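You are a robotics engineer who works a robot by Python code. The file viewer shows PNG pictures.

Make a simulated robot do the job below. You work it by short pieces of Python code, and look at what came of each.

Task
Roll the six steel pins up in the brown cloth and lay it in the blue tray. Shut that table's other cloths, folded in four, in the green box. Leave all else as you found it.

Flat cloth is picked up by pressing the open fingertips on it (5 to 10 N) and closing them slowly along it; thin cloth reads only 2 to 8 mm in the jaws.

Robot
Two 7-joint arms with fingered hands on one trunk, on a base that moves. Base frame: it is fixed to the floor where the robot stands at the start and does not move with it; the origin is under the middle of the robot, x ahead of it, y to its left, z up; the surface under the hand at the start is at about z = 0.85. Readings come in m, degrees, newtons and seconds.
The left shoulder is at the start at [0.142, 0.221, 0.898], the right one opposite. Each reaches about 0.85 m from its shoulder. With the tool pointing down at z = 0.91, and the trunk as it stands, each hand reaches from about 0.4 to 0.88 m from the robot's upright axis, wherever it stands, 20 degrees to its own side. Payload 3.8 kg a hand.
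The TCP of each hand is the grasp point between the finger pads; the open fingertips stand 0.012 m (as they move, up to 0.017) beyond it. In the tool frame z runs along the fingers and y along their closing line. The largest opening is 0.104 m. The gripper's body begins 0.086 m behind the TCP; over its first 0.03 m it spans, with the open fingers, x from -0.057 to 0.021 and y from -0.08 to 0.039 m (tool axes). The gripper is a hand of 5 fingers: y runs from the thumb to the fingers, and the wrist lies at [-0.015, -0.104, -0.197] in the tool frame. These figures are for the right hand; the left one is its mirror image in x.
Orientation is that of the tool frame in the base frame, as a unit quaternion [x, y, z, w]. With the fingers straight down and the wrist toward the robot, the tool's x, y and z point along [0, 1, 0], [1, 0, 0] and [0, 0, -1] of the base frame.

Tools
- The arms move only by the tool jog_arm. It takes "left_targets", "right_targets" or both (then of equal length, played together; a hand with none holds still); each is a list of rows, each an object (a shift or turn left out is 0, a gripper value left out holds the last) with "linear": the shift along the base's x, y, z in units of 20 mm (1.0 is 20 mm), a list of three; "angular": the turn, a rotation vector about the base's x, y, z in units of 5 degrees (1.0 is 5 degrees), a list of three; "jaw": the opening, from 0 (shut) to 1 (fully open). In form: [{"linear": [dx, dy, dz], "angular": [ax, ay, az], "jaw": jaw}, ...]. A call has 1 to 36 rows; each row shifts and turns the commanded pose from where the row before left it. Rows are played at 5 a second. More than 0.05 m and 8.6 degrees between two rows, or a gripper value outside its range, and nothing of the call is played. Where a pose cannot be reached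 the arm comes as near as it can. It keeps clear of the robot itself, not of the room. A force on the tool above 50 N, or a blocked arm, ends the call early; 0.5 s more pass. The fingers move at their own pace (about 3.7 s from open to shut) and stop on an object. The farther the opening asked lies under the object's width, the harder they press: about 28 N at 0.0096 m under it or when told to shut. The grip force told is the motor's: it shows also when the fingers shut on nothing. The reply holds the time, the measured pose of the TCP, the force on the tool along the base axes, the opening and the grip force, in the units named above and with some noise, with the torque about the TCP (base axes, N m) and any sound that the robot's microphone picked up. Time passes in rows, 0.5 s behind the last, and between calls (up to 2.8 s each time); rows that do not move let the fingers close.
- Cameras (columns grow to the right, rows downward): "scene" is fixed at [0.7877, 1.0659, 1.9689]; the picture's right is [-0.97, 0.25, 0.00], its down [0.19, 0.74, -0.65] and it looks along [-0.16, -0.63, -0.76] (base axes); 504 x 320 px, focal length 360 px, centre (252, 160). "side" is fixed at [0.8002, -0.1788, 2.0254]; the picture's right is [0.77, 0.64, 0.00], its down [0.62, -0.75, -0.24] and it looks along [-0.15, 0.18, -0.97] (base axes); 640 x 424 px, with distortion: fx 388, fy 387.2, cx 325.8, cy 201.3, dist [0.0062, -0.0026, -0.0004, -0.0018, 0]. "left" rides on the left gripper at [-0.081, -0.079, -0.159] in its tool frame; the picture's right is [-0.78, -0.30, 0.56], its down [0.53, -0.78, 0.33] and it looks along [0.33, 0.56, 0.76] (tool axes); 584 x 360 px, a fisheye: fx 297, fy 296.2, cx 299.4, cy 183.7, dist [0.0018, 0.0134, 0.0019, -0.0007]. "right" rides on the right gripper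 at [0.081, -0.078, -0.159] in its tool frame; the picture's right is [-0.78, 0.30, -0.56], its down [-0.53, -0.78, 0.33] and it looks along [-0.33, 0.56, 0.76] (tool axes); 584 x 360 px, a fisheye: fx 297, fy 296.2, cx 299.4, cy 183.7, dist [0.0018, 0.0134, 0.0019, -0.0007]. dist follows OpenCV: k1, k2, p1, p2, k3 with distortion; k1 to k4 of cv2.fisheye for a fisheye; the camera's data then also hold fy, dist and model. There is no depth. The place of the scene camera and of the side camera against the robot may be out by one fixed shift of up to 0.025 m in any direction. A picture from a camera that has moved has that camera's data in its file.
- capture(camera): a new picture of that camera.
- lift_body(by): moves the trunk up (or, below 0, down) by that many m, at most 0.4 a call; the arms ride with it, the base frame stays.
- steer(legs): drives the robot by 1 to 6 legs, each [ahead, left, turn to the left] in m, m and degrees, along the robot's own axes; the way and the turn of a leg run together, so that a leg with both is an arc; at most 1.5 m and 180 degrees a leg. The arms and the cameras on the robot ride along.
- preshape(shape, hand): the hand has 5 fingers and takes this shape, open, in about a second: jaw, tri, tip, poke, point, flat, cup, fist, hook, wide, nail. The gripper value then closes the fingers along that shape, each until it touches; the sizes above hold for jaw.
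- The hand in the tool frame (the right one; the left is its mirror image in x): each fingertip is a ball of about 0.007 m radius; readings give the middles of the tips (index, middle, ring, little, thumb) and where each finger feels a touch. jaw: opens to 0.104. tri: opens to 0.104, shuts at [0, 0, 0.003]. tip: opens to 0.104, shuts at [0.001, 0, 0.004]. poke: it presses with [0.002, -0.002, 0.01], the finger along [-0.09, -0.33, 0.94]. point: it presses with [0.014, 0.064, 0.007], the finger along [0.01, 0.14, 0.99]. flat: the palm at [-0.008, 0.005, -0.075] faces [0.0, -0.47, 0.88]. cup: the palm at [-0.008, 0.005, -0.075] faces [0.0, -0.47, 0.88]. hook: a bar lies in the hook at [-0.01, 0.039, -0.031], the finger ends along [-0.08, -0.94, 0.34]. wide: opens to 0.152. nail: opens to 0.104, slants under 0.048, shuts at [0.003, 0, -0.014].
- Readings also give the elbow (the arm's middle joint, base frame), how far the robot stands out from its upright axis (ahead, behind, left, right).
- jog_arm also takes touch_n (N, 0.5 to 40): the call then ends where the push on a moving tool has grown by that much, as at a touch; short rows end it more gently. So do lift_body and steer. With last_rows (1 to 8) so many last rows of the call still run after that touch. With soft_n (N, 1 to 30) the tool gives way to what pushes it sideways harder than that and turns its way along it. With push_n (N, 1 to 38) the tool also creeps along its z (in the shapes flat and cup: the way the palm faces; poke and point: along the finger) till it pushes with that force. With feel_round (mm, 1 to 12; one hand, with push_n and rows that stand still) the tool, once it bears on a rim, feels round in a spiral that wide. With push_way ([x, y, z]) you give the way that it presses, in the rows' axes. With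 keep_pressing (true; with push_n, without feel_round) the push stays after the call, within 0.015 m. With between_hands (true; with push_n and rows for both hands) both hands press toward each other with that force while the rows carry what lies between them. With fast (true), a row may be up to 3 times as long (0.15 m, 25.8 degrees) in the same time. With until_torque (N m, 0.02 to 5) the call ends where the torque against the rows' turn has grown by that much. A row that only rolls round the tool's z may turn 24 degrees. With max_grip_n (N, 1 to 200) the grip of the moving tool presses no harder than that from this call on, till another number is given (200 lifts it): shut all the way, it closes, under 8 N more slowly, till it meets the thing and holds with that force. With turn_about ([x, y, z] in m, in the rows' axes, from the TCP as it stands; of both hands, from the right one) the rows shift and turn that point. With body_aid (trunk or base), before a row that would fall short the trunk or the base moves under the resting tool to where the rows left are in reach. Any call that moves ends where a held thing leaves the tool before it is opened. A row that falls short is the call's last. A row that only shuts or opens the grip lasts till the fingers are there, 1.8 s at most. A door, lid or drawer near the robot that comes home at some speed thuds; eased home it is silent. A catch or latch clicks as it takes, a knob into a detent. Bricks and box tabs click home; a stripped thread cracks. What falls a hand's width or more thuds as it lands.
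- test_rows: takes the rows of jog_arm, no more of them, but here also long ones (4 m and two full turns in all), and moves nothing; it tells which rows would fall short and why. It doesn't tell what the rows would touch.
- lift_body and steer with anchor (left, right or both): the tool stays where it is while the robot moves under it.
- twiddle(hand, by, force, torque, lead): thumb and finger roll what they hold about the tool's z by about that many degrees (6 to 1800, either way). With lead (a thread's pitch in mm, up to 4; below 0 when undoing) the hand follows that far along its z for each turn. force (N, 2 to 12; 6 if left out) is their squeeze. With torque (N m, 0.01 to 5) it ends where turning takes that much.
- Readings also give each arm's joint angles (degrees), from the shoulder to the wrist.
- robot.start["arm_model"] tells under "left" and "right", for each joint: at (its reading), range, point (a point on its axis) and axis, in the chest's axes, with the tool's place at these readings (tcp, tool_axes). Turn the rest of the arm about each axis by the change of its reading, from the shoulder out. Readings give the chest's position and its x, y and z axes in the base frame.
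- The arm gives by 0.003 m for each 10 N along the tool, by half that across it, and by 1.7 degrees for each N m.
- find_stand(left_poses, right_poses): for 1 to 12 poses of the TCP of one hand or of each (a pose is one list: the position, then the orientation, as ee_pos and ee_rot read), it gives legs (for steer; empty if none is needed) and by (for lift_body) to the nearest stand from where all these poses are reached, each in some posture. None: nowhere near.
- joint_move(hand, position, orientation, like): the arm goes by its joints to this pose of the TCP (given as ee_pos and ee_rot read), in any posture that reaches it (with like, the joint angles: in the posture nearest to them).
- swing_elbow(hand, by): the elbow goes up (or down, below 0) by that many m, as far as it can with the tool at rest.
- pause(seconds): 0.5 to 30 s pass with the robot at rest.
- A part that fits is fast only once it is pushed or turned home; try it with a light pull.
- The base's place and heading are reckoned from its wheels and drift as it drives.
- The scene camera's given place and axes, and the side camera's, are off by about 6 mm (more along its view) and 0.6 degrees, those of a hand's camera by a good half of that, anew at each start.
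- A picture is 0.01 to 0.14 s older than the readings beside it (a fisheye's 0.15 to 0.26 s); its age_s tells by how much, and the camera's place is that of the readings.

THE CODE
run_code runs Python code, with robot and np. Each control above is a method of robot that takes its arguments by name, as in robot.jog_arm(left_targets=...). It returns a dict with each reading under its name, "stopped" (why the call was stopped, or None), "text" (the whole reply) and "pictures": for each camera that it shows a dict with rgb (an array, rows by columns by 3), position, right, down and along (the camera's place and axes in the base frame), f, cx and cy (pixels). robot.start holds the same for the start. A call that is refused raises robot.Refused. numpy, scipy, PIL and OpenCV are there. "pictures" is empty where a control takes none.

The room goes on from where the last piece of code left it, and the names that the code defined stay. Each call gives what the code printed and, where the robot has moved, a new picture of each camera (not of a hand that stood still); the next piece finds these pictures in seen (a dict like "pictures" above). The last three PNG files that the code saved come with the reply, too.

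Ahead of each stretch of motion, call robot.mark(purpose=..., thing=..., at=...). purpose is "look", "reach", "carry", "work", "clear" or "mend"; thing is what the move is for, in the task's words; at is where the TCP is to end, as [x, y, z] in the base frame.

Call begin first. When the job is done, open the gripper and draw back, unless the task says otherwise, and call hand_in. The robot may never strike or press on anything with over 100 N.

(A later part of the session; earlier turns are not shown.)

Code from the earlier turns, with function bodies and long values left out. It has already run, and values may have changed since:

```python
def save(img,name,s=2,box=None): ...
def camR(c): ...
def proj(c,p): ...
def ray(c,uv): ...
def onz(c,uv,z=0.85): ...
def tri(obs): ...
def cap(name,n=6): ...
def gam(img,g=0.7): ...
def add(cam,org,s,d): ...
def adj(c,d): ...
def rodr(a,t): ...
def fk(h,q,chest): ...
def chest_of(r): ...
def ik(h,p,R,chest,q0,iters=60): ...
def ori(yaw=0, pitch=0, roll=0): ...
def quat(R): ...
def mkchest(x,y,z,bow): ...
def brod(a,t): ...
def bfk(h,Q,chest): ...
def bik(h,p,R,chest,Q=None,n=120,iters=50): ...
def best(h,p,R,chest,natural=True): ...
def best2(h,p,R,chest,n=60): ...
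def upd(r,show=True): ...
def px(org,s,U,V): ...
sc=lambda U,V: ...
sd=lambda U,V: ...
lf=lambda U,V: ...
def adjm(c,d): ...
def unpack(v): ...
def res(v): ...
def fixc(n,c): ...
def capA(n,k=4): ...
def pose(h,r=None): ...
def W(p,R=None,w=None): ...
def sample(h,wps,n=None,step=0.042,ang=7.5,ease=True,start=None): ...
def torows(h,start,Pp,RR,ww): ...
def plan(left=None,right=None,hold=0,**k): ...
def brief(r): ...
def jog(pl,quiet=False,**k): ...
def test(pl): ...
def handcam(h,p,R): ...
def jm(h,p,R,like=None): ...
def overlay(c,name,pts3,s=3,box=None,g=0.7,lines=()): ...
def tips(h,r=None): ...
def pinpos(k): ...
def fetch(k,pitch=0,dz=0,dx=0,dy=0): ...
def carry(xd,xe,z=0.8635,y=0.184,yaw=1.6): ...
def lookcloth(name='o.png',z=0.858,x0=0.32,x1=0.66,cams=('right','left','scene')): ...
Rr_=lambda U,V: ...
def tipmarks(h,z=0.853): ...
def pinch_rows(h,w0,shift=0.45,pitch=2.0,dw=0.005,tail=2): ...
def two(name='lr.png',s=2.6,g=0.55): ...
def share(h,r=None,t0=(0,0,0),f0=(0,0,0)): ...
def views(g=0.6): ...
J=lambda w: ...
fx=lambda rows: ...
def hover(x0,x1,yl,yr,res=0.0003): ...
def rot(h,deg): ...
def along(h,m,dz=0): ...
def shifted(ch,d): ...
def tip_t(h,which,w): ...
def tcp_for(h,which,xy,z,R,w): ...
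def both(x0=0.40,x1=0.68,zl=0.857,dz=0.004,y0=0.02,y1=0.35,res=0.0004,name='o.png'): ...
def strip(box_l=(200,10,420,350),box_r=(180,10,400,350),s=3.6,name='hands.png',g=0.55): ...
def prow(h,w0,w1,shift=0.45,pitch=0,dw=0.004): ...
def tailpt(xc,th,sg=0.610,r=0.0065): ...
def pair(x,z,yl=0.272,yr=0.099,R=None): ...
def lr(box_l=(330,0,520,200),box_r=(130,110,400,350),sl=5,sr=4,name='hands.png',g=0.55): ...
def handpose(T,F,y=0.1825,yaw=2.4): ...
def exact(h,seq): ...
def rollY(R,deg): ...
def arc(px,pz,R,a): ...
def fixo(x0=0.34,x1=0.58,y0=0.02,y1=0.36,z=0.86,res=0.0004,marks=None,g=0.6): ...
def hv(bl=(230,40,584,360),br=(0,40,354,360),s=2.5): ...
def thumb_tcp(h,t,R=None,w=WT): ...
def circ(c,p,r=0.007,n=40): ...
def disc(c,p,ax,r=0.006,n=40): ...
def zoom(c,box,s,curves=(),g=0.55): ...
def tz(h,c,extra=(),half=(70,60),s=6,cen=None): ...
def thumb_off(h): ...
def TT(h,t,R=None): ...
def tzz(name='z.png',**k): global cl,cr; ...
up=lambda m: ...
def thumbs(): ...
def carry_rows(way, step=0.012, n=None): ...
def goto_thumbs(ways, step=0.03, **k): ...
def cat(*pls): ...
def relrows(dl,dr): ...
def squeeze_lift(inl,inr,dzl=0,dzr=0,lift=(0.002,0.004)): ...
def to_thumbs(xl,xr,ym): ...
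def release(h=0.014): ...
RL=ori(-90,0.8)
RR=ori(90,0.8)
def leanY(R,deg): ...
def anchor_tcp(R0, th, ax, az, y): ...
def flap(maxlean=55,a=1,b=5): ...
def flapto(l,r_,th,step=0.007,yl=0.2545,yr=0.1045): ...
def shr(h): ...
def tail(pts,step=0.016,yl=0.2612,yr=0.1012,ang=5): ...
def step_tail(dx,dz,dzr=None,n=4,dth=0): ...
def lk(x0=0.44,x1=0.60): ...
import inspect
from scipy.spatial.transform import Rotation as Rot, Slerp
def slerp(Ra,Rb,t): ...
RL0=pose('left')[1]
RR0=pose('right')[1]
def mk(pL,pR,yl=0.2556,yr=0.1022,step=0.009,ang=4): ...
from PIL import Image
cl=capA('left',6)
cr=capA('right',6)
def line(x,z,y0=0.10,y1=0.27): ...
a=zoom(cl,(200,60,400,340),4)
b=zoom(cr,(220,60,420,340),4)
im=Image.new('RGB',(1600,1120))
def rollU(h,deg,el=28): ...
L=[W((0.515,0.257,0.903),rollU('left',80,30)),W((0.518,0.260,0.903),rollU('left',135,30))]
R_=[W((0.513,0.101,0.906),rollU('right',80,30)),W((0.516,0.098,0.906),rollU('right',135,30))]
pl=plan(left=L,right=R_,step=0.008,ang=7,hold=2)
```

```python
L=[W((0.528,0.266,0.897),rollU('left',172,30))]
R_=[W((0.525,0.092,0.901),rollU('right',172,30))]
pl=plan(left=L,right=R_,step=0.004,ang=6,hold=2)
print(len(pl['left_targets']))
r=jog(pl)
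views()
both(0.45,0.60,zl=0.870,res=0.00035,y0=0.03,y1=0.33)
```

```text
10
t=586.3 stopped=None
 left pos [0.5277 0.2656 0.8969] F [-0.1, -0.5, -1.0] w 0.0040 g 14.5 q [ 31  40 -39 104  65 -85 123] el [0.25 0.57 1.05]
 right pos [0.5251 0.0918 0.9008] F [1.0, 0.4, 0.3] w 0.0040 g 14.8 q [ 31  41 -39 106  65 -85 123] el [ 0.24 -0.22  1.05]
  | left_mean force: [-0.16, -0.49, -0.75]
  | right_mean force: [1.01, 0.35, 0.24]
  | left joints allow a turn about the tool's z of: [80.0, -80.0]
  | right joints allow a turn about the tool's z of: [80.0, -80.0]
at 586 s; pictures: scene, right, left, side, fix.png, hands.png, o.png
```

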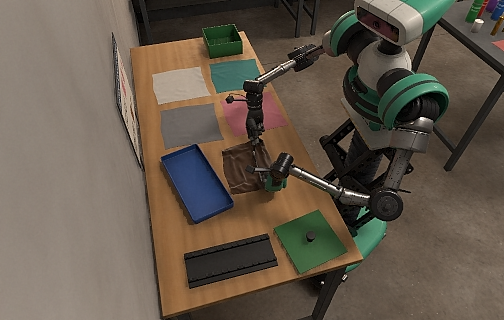

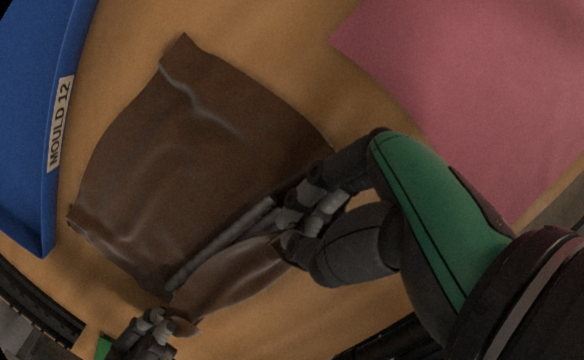

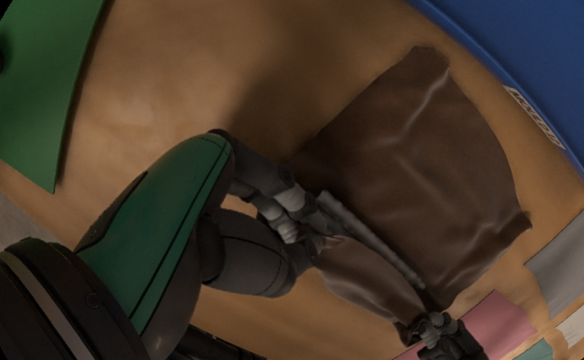

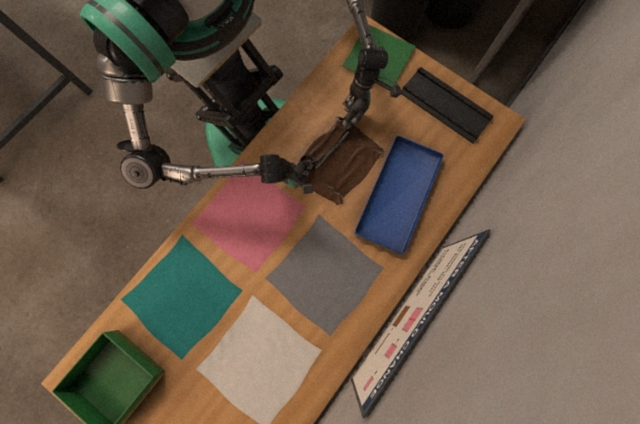

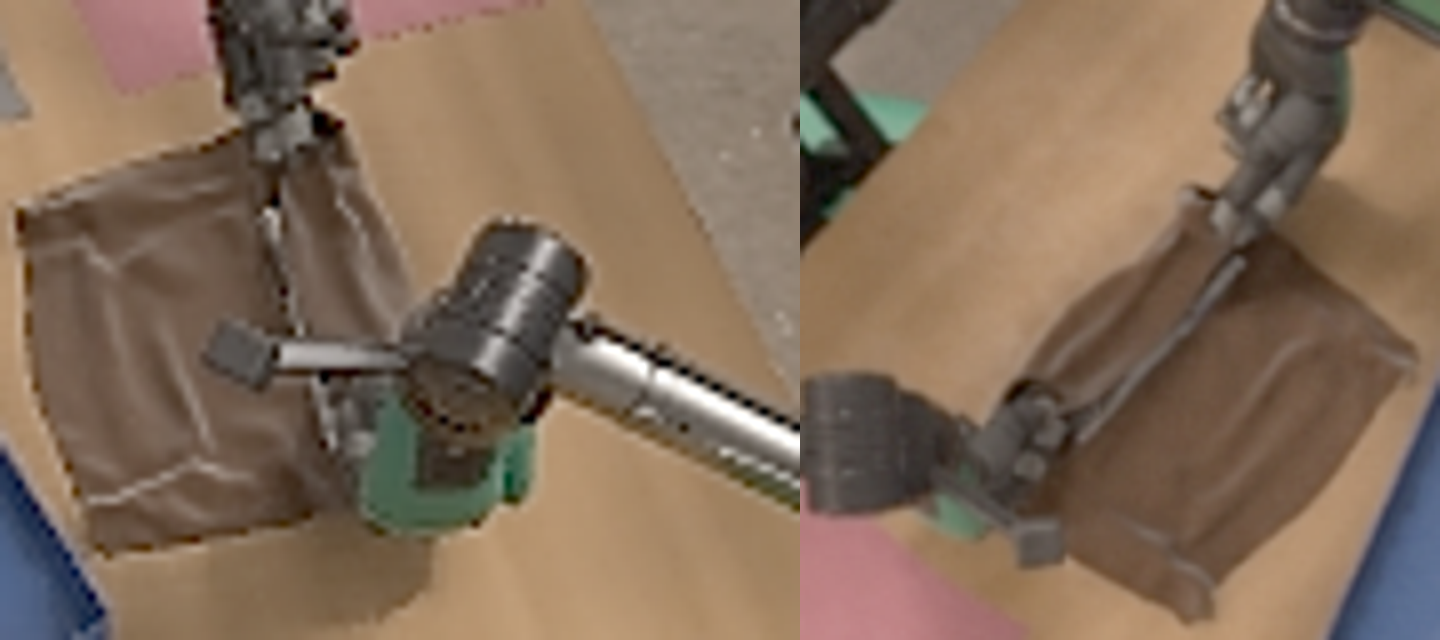

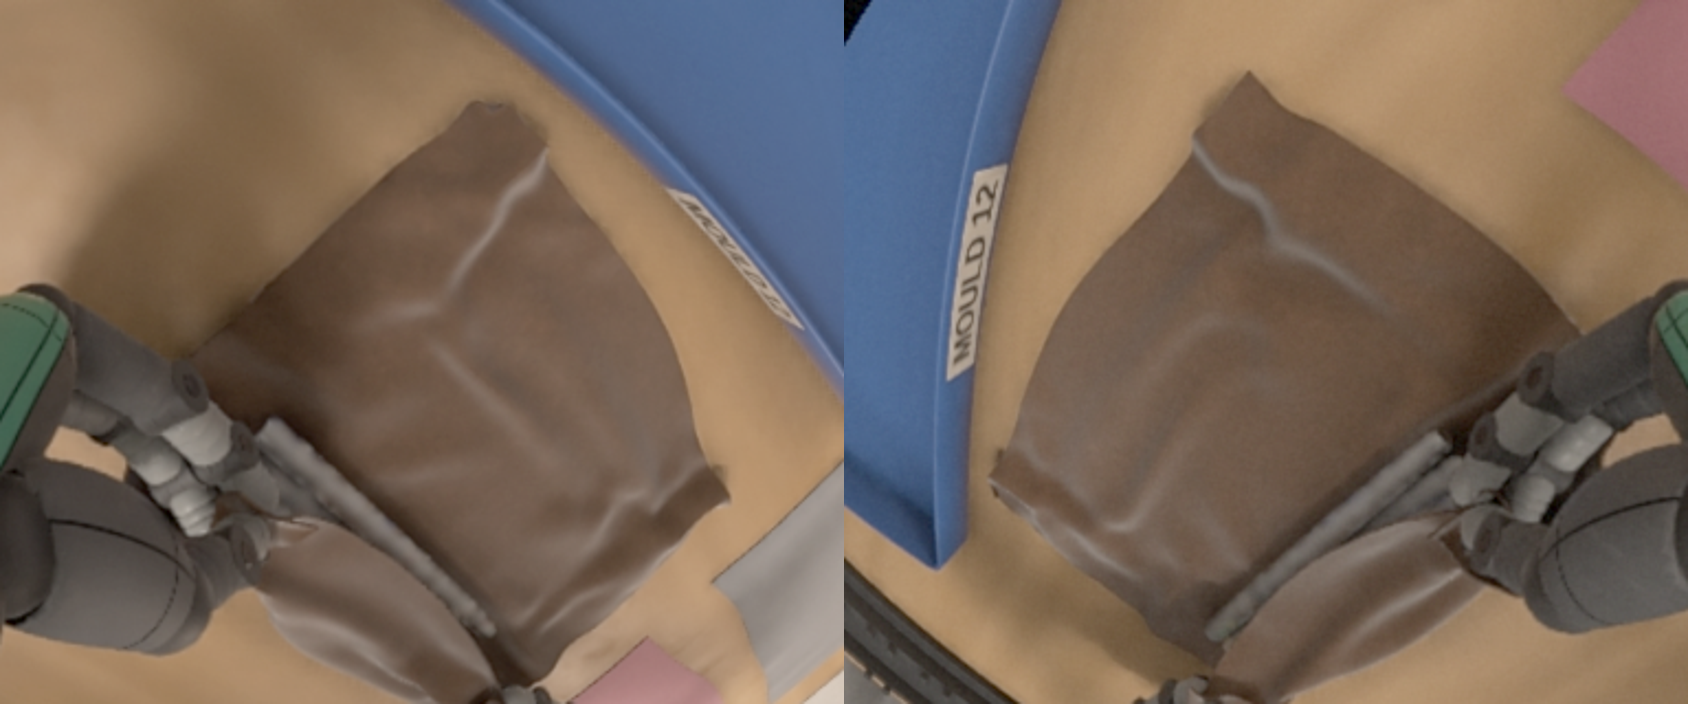

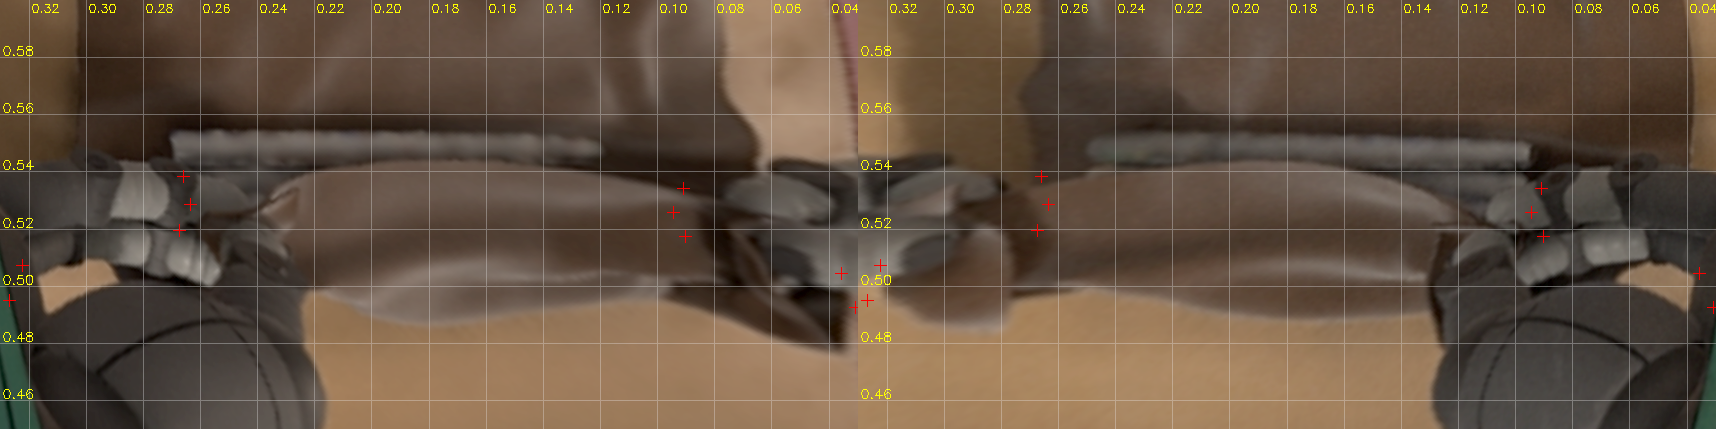

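```python
fixo(0.44,0.60,0.02,0.34,z=0.858,res=0.0004)
cl=capA('left',6); cr=capA('right',6)
a=zoom(cl,(260,160,460,360),4); b=zoom(cr,(130,160,330,360),4)
Image.fromarray(np.hstack([a,b])).save('z.png')
```

```text
at 586 s; pictures: fo.png, z.png
```

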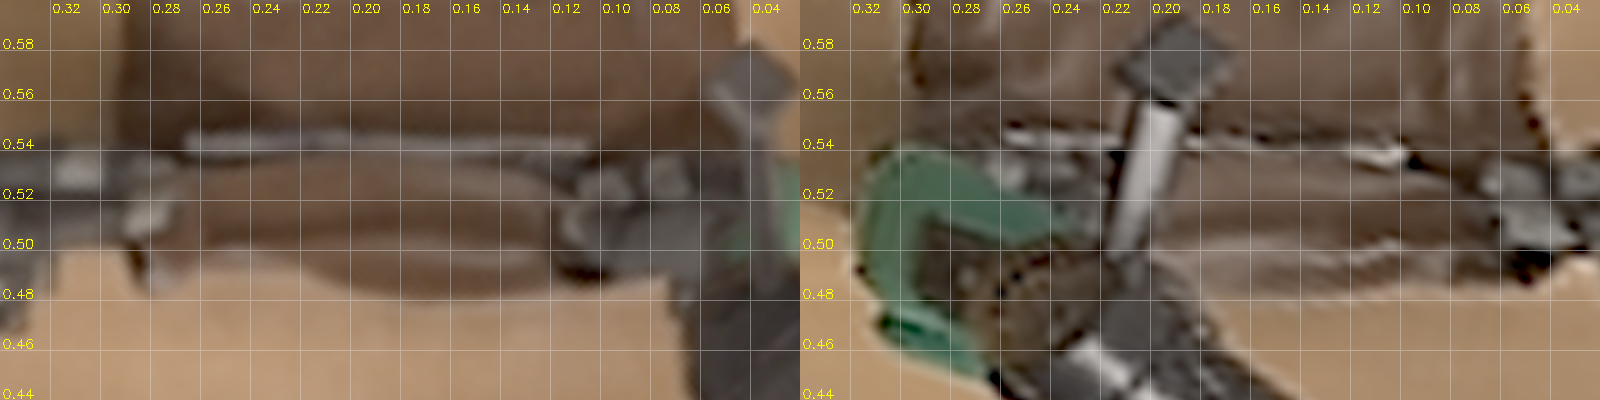

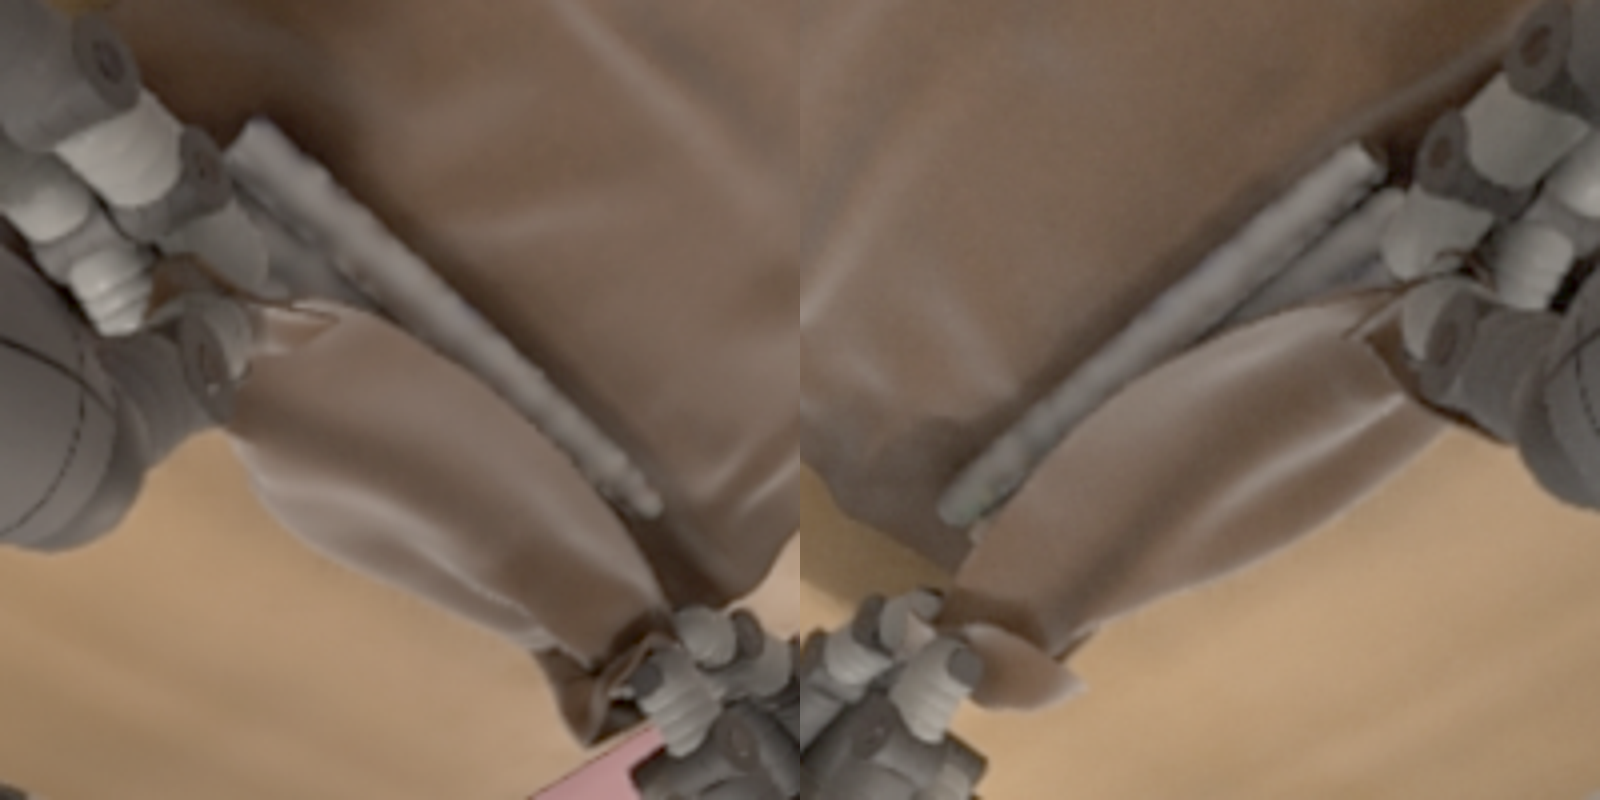

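```python
pl=relrows([(0.0015,0.002,-0.002)]*3+[(0,0,0)]*3,[(0.002,-0.0012,-0.0023)]*3+[(0,0,0)]*3)
r=jog(pl)
fixo(0.44,0.60,0.02,0.34,z=0.858,res=0.0004)
cl=capA('left',6); cr=capA('right',6)
a=zoom(cl,(260,160,460,360),4); b=zoom(cr,(130,160,330,360),4)
Image.fromarray(np.hstack([a,b])).save('z.png')
```

```text
t=587.6 stopped=None
 left pos [0.5321 0.2711 0.8909] F [-0.8, -0.4, -0.7] w 0.0040 g 14.5 q [ 31  40 -39 103  65 -84 121] el [0.25 0.57 1.05]
 right pos [0.531  0.0891 0.8939] F [1.0, 0.7, 0.4] w 0.0040 g 15.1 q [ 31  40 -39 104  65 -84 122] el [ 0.25 -0.21  1.05]
  | left_mean force: [-0.68, -0.24, -0.69]
  | right_mean force: [1.01, 0.75, 0.4]
  | left joints allow a turn about the tool's z of: [70.0, -80.0]
  | right joints allow a turn about the tool's z of: [80.0, -70.0]
at 588 s; pictures: scene, right, left, side, fo.png, z.png
```

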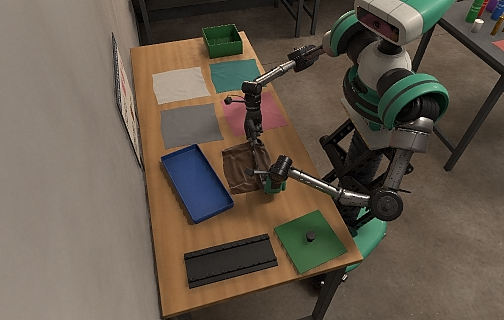

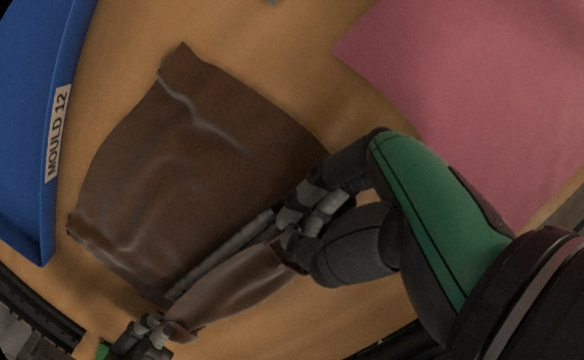

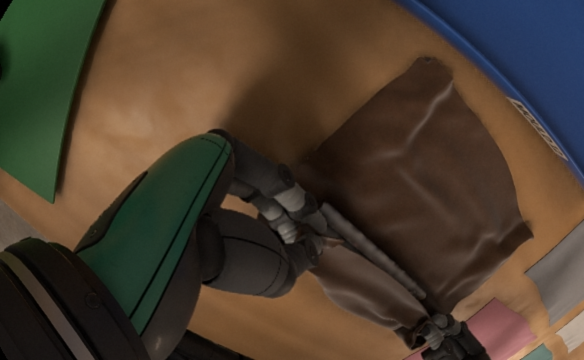

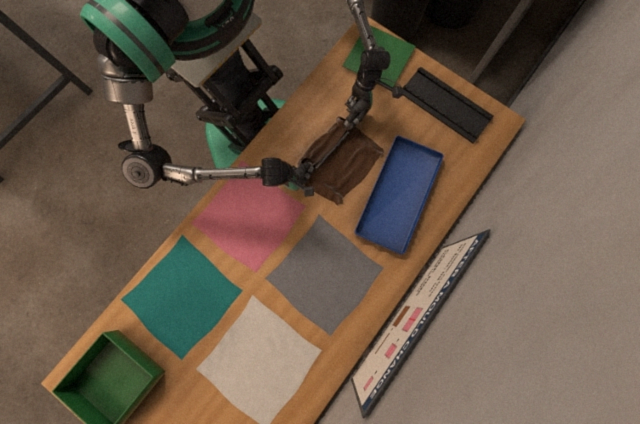

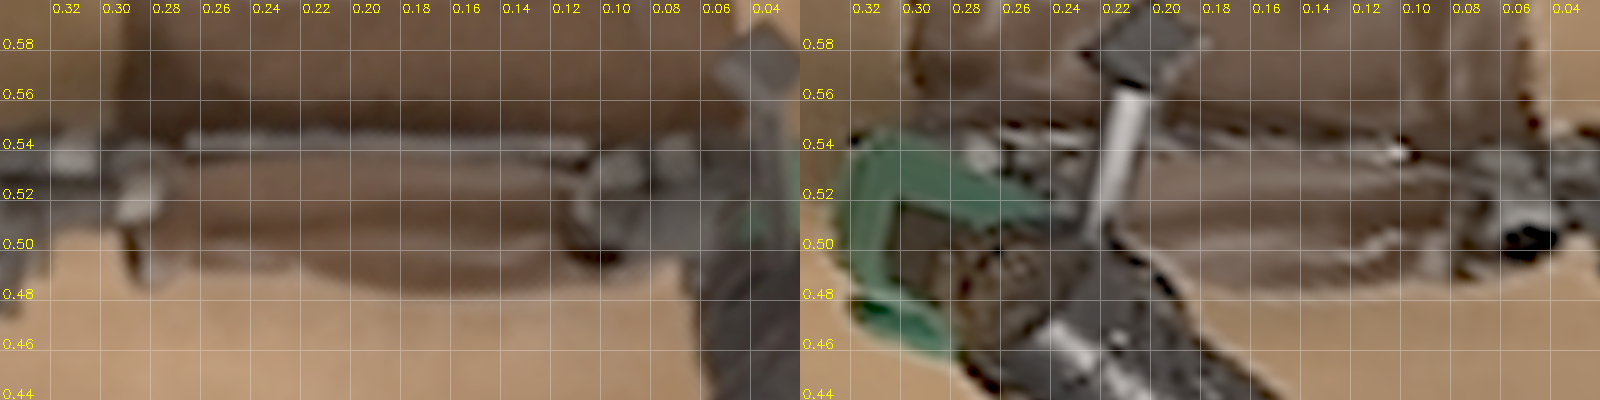

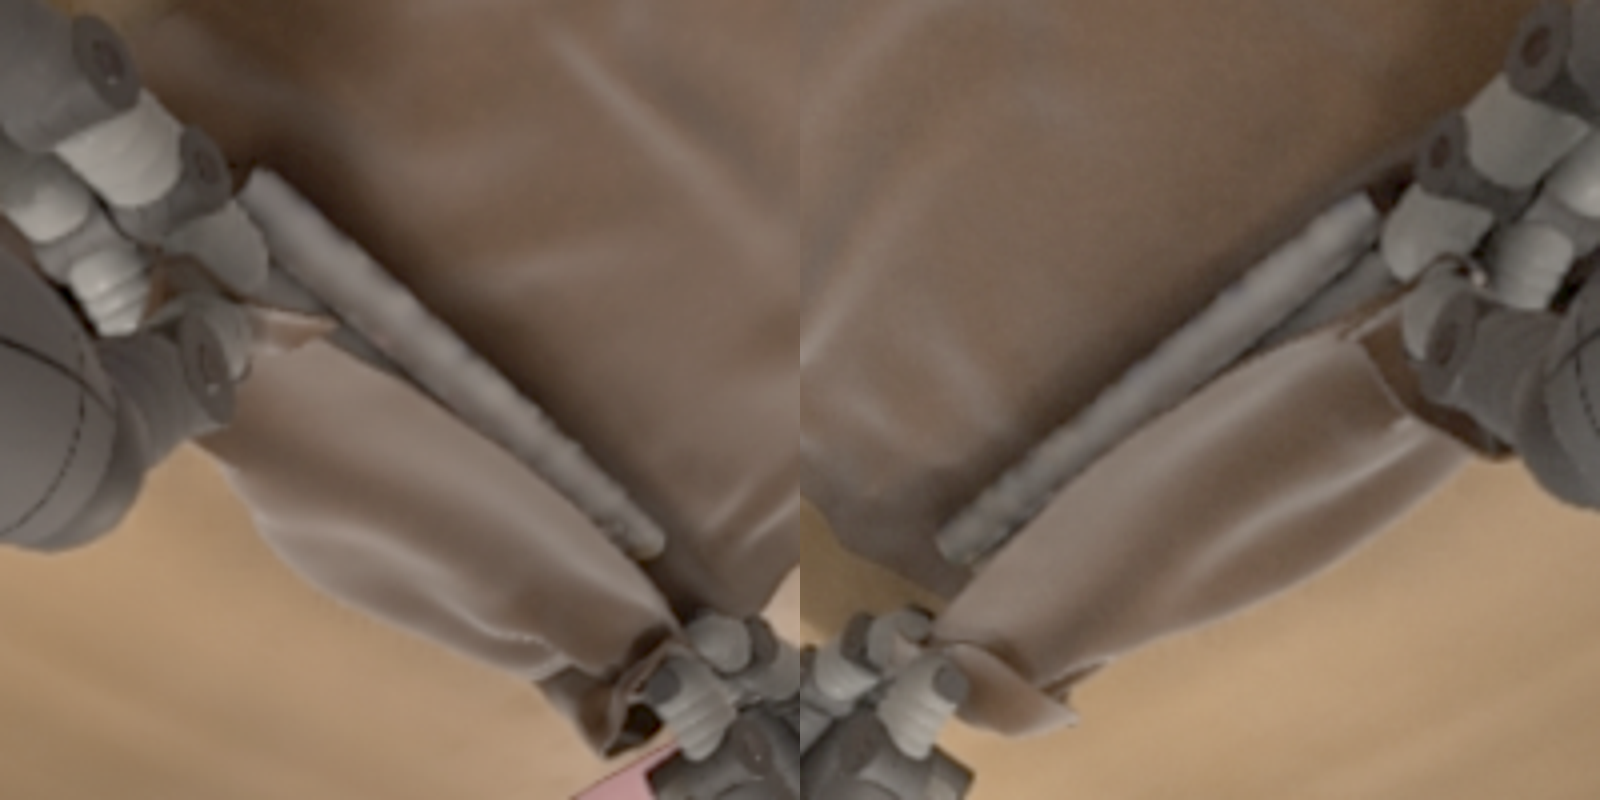

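```python
robot.mark(purpose='clear', thing='brown cloth (flap)', at=[0.545,0.305,0.905])
def rows(ds,ws):
    return [dict(linear=[float(v)/0.02 for v in d],jaw=float(w)/0.104) for d,w in zip(ds,ws)]
dl=[(0,0,0),(0,0,0.001),(0.0005,0.003,0.002),(0.001,0.006,0.002),(0.002,0.008,0.003),(0.003,0.009,0.004),(0.003,0.007,0.005)]
ws=[0.014,0.018,0.022,0.026,0.03,0.03,0.03]
r=jog(dict(left_targets=rows(dl,ws),right_targets=rows([(a,-b,c) for a,b,c in dl],ws)))
views()
both(0.45,0.70,zl=0.862,res=0.0004,y0=0.02,y1=0.34)
```

```text
t=590.1 stopped=None
 left pos [0.5415 0.3042 0.9079] F [-0.1, -0.5, -0.6] w 0.0267 g 0.1 q [ 31  43 -36 102  69 -86 118] el [0.25 0.59 1.06]
 right pos [0.5407 0.0553 0.9111] F [1.0, 0.7, 0.0] w 0.0290 g 0.0 q [ 32  43 -36 103  68 -86 118] el [ 0.24 -0.23  1.06]
  | left joints allow a turn about the tool's z of: [80.0, -90.0]
  | right joints allow a turn about the tool's z of: [80.0, -80.0]
at 590 s; pictures: scene, right, left, side, fix.png, hands.png, o.png
```

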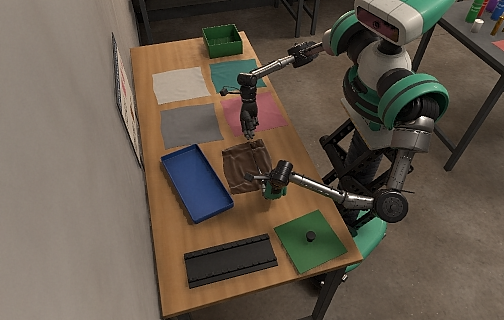

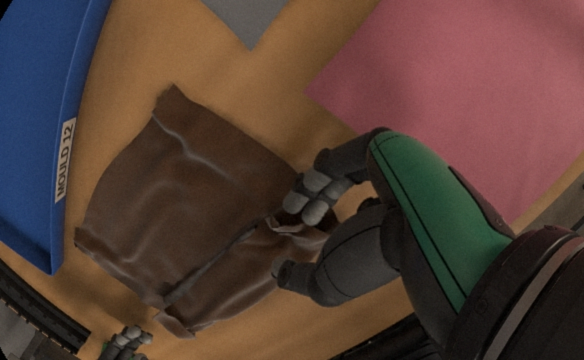

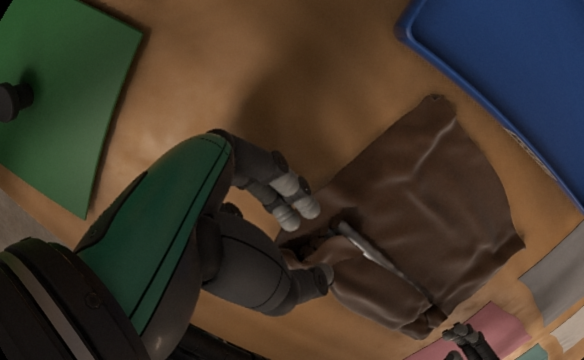

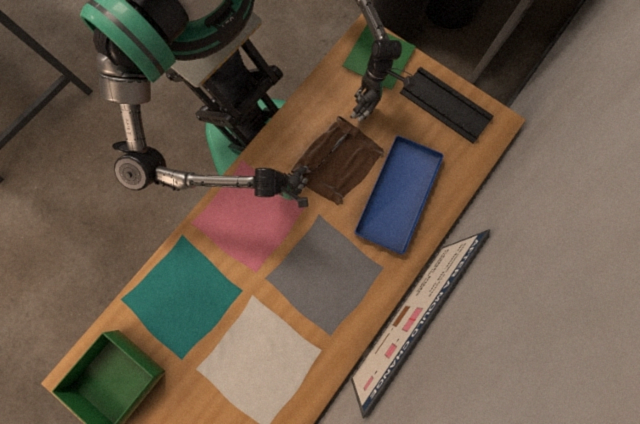

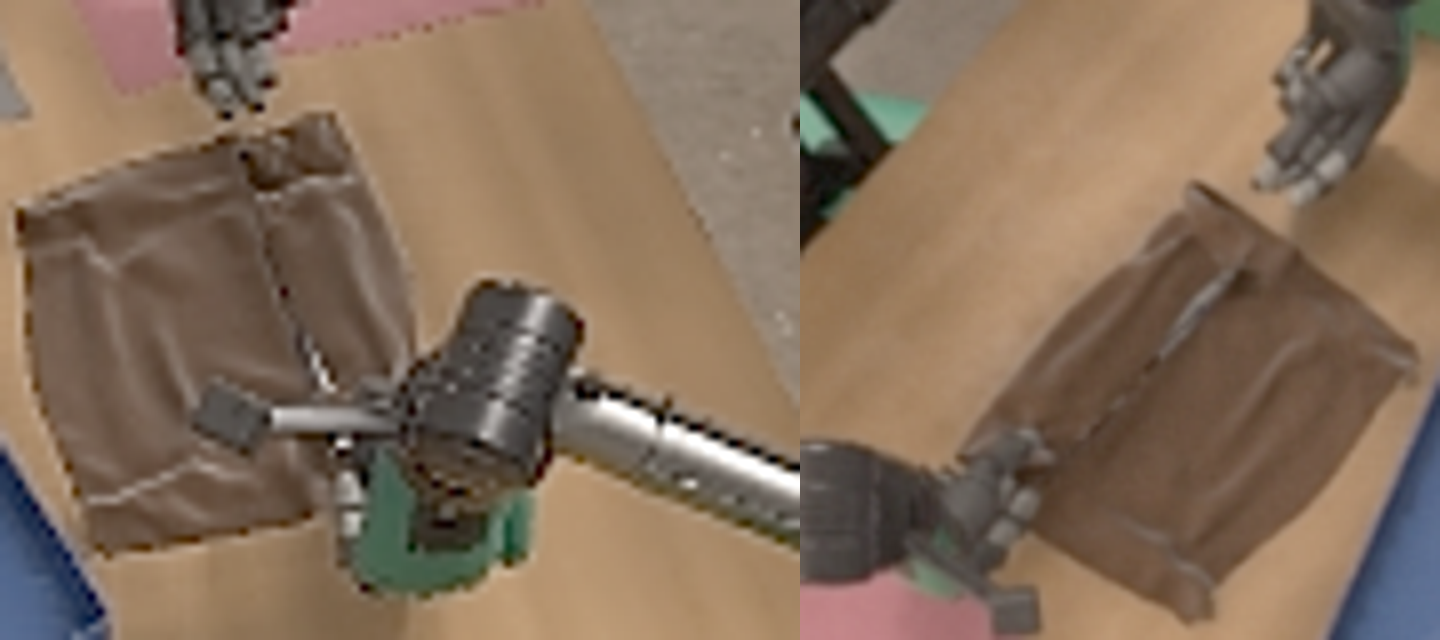

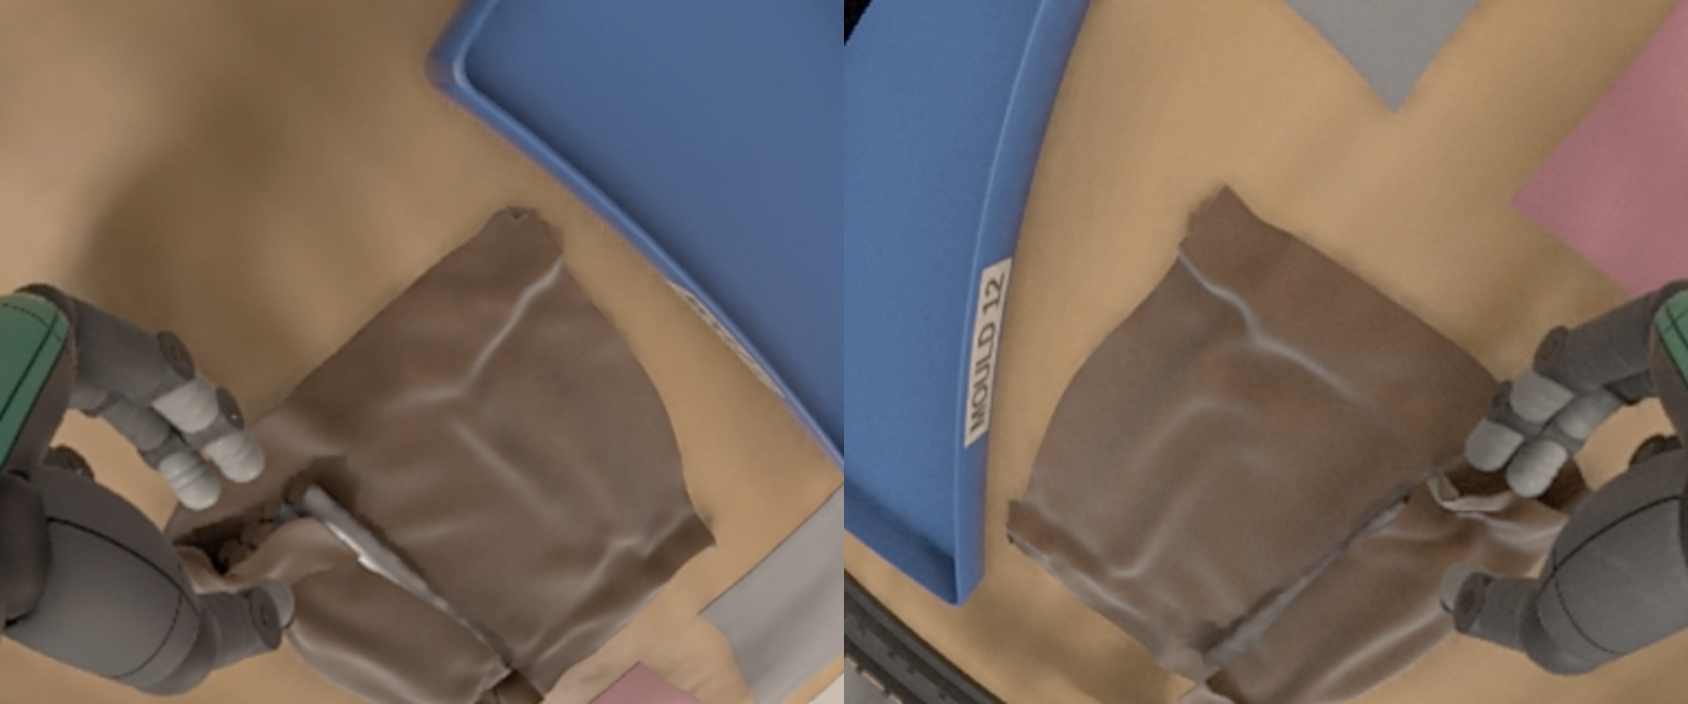

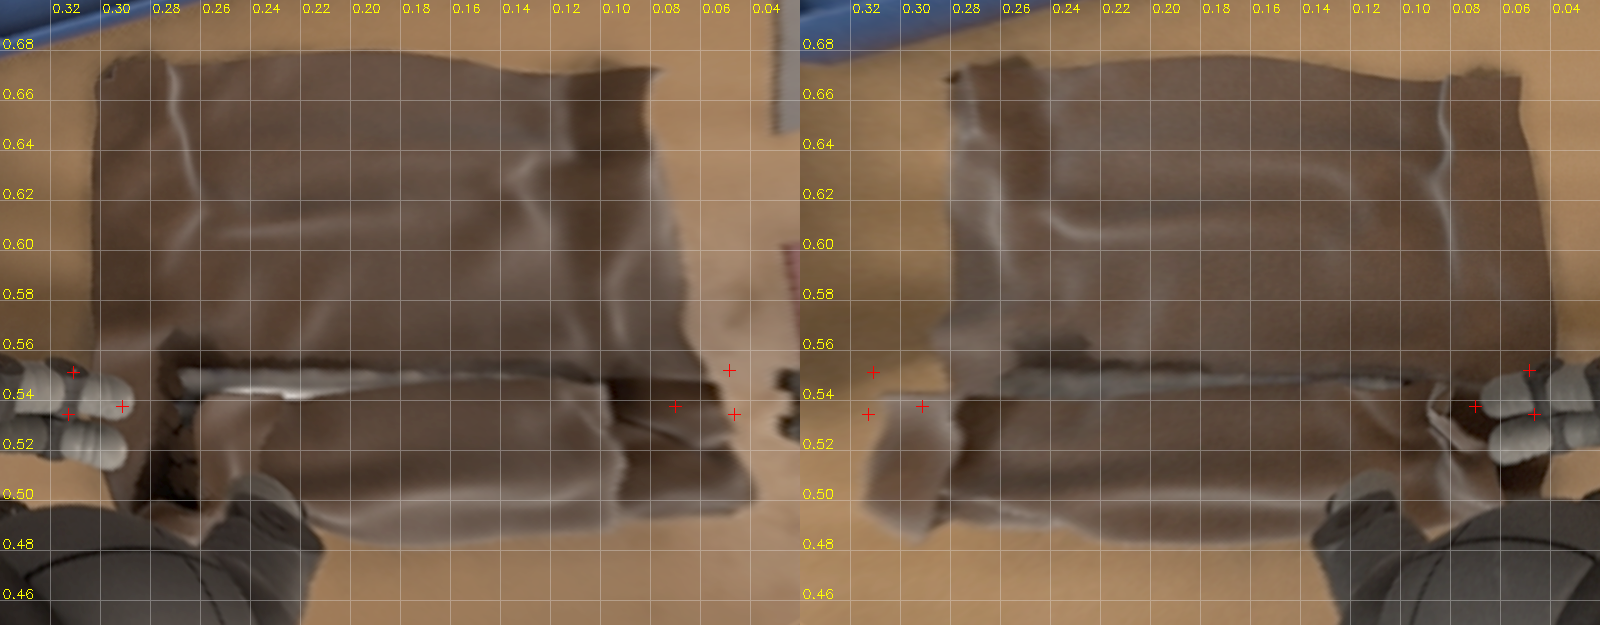

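```python
cl=capA('left',6); cr=capA('right',6); cs=capA('side',8); cc=capA('scene',8)
a=zoom(cl,(250,190,410,330),5); b=zoom(cr,(100,220,260,360),5)
Image.fromarray(np.hstack([a,b])).save('z.png')
a=zoom(cs,(305,100,385,170),10); b=zoom(cr,(220,170,380,310),5)
Image.fromarray(np.hstack([a,b])).save('z2.png')
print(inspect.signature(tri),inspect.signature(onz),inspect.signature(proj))
```

```text
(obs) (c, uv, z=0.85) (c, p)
at 590 s; pictures: z.png, z2.png
```

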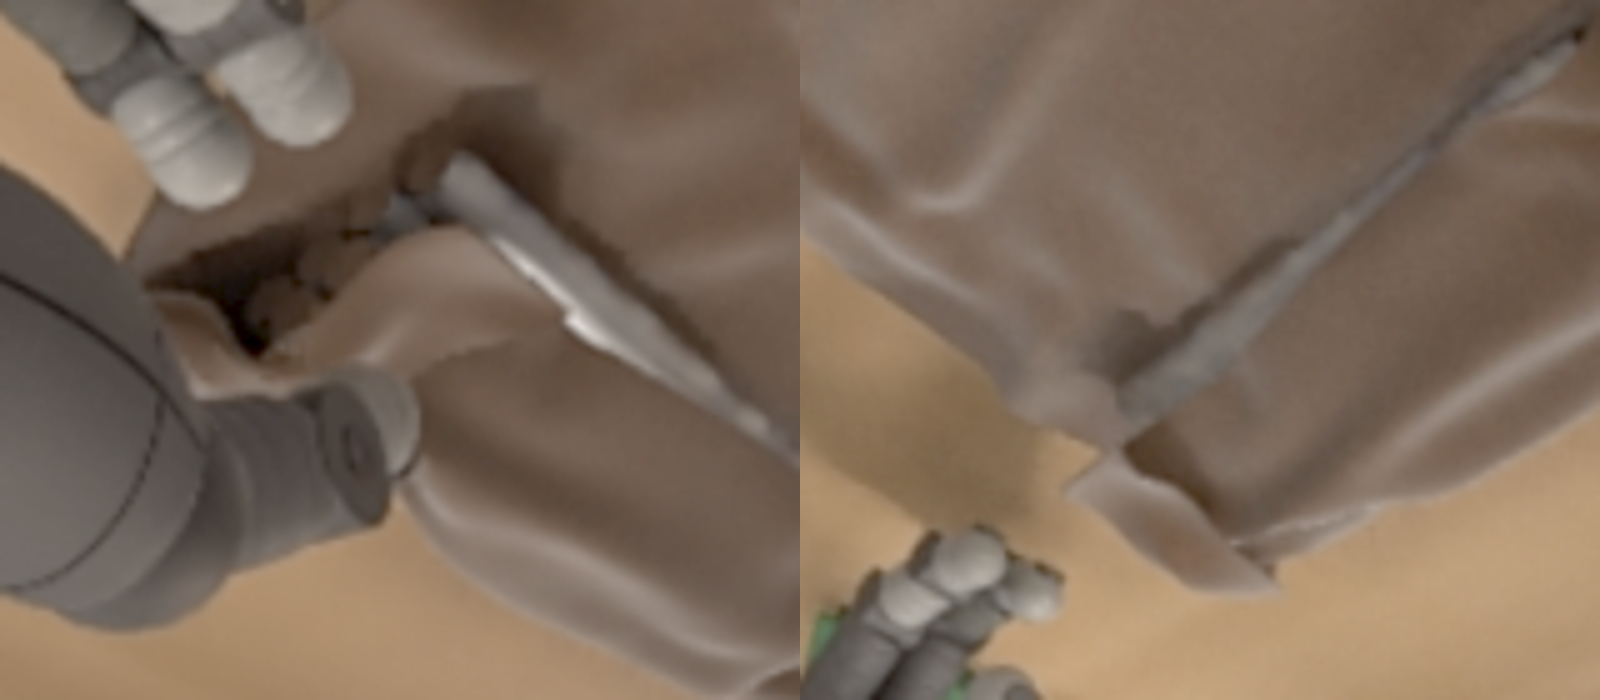

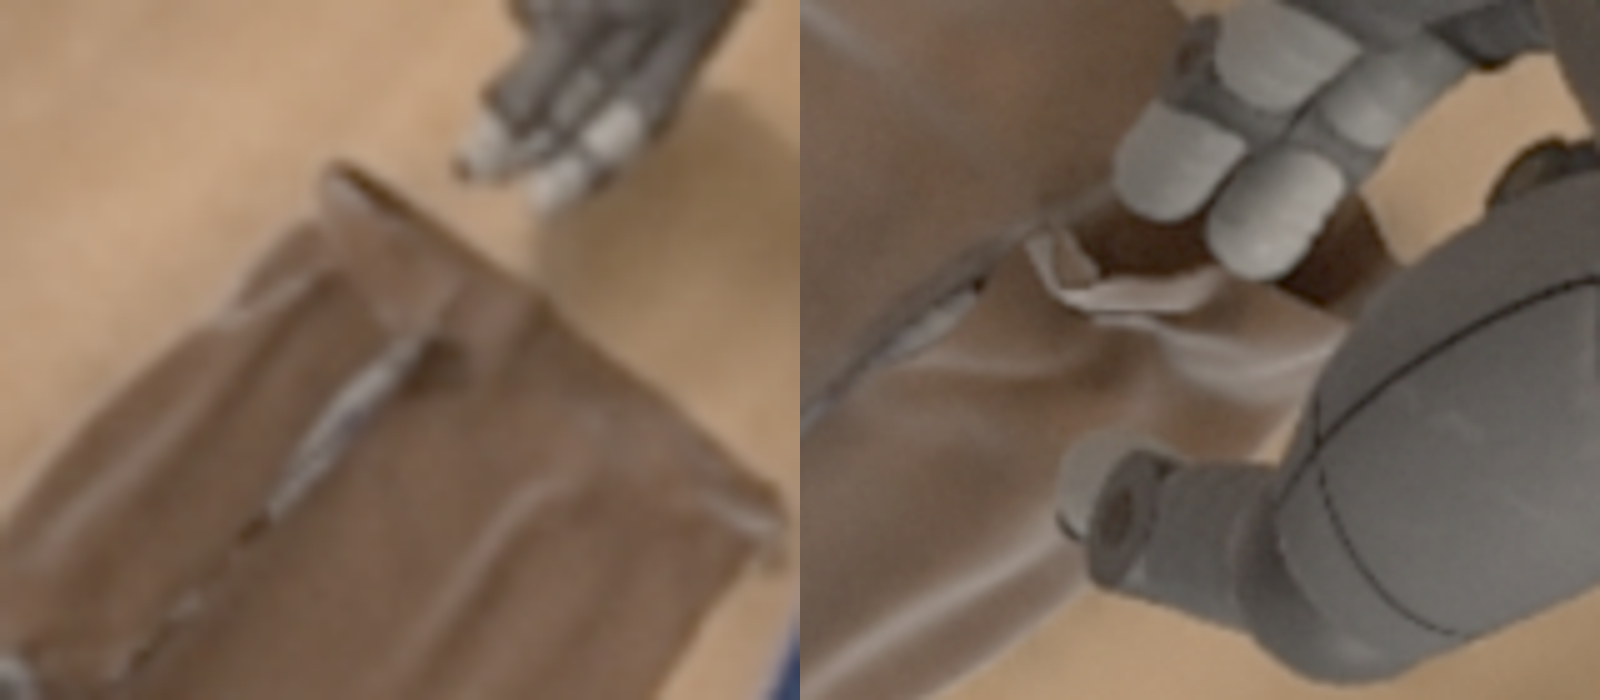

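```python
for a,b in [((364,253.6),(153.6,318.4)),((289,269.6),(196,339)),((342,235.5),(163,310)),((341,220.5),(164,298))]:
    print(tri([(cl,a),(cr,b)]))
print(tips('left'),tips('right'))
print(cl['position'],cr['position'])
```

```text
(array([0.5541, 0.2535, 0.8964]), [array([-1.2,  1.4]), array([-0.8, -1. ])])
(array([0.492 , 0.2718, 0.8789]), [array([-0.7,  1. ]), array([-0.4, -0.7])])
(array([0.5453, 0.2638, 0.8736]), [array([-0.7,  0.8]), array([-0.5, -0.6])])
(array([0.5491, 0.2657, 0.8572]), [array([-0.2,  0.2]), array([-0.1, -0.2])])
[[0.5512 0.3107 0.8879]
 [0.5346 0.313  0.8869]
 [0.5204 0.3508 0.9413]
 [0.5091 0.3572 0.9443]
 [0.5377 0.2911 0.9256]] [[0.5519 0.0484 0.8913]
 [0.5344 0.0462 0.89  ]
 [0.5183 0.009  0.9442]
 [0.5069 0.0023 0.9475]
 [0.5376 0.0701 0.9288]]
[0.6229 0.3915 1.0622] [ 0.6201 -0.0311  1.0654]
at 590 s; pictures: none, as the robot has not moved
```

```python
robot.mark(purpose='work', thing='brown cloth (smooth the flap\'s left margin)', at=[0.528,0.305,0.884])
L=[W((0.543,0.300,0.935),rollU('left',125,30),0.025),W((0.534,0.245,0.932),rollU('left',45,30),0.02),W((0.528,0.220,0.912),RL,0.02),W((0.528,0.222,0.893),RL,0.02)]
R_=[W((0.550,0.058,0.932),rollU('right',125,30),0.033),W((0.590,0.070,0.925),rollU('right',45,30),0.038),W((0.635,0.082,0.908),RR,0.04),W((0.652,0.086,0.895),RR,0.04)]
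pl=plan(left=L,right=R_,step=0.02,ang=8.3)
print(len(pl['left_targets']), robot.test_rows(**pl)['text'][:100])
r=jog(pl)
views()
```

```text
24 every row is in reach
left fingertips at the last pose, as now bent (base frame): [[0.52, 0.2, 0.889
t=595.4 stopped=None
 left pos [0.5276 0.2225 0.8929] F [0.6, -0.2, 0.5] w 0.0187 g 0.1 q [ 43  34 -51  96  78 -72 -47] el [0.3  0.54 1.06]
 right pos [0.6518 0.0858 0.8945] F [0.6, 0.0, 0.1] w 0.0387 g 0.0 q [ 57  21 -46  58  82 -79 -71] el [ 0.35 -0.12  1.1 ]
  | left joints allow a turn about the tool's z of: [140.0, -150.0]
  | right joints allow a turn about the tool's z of: [200.0, -30.0]
at 595 s; pictures: scene, right, left, side, fix.png, hands.png
```

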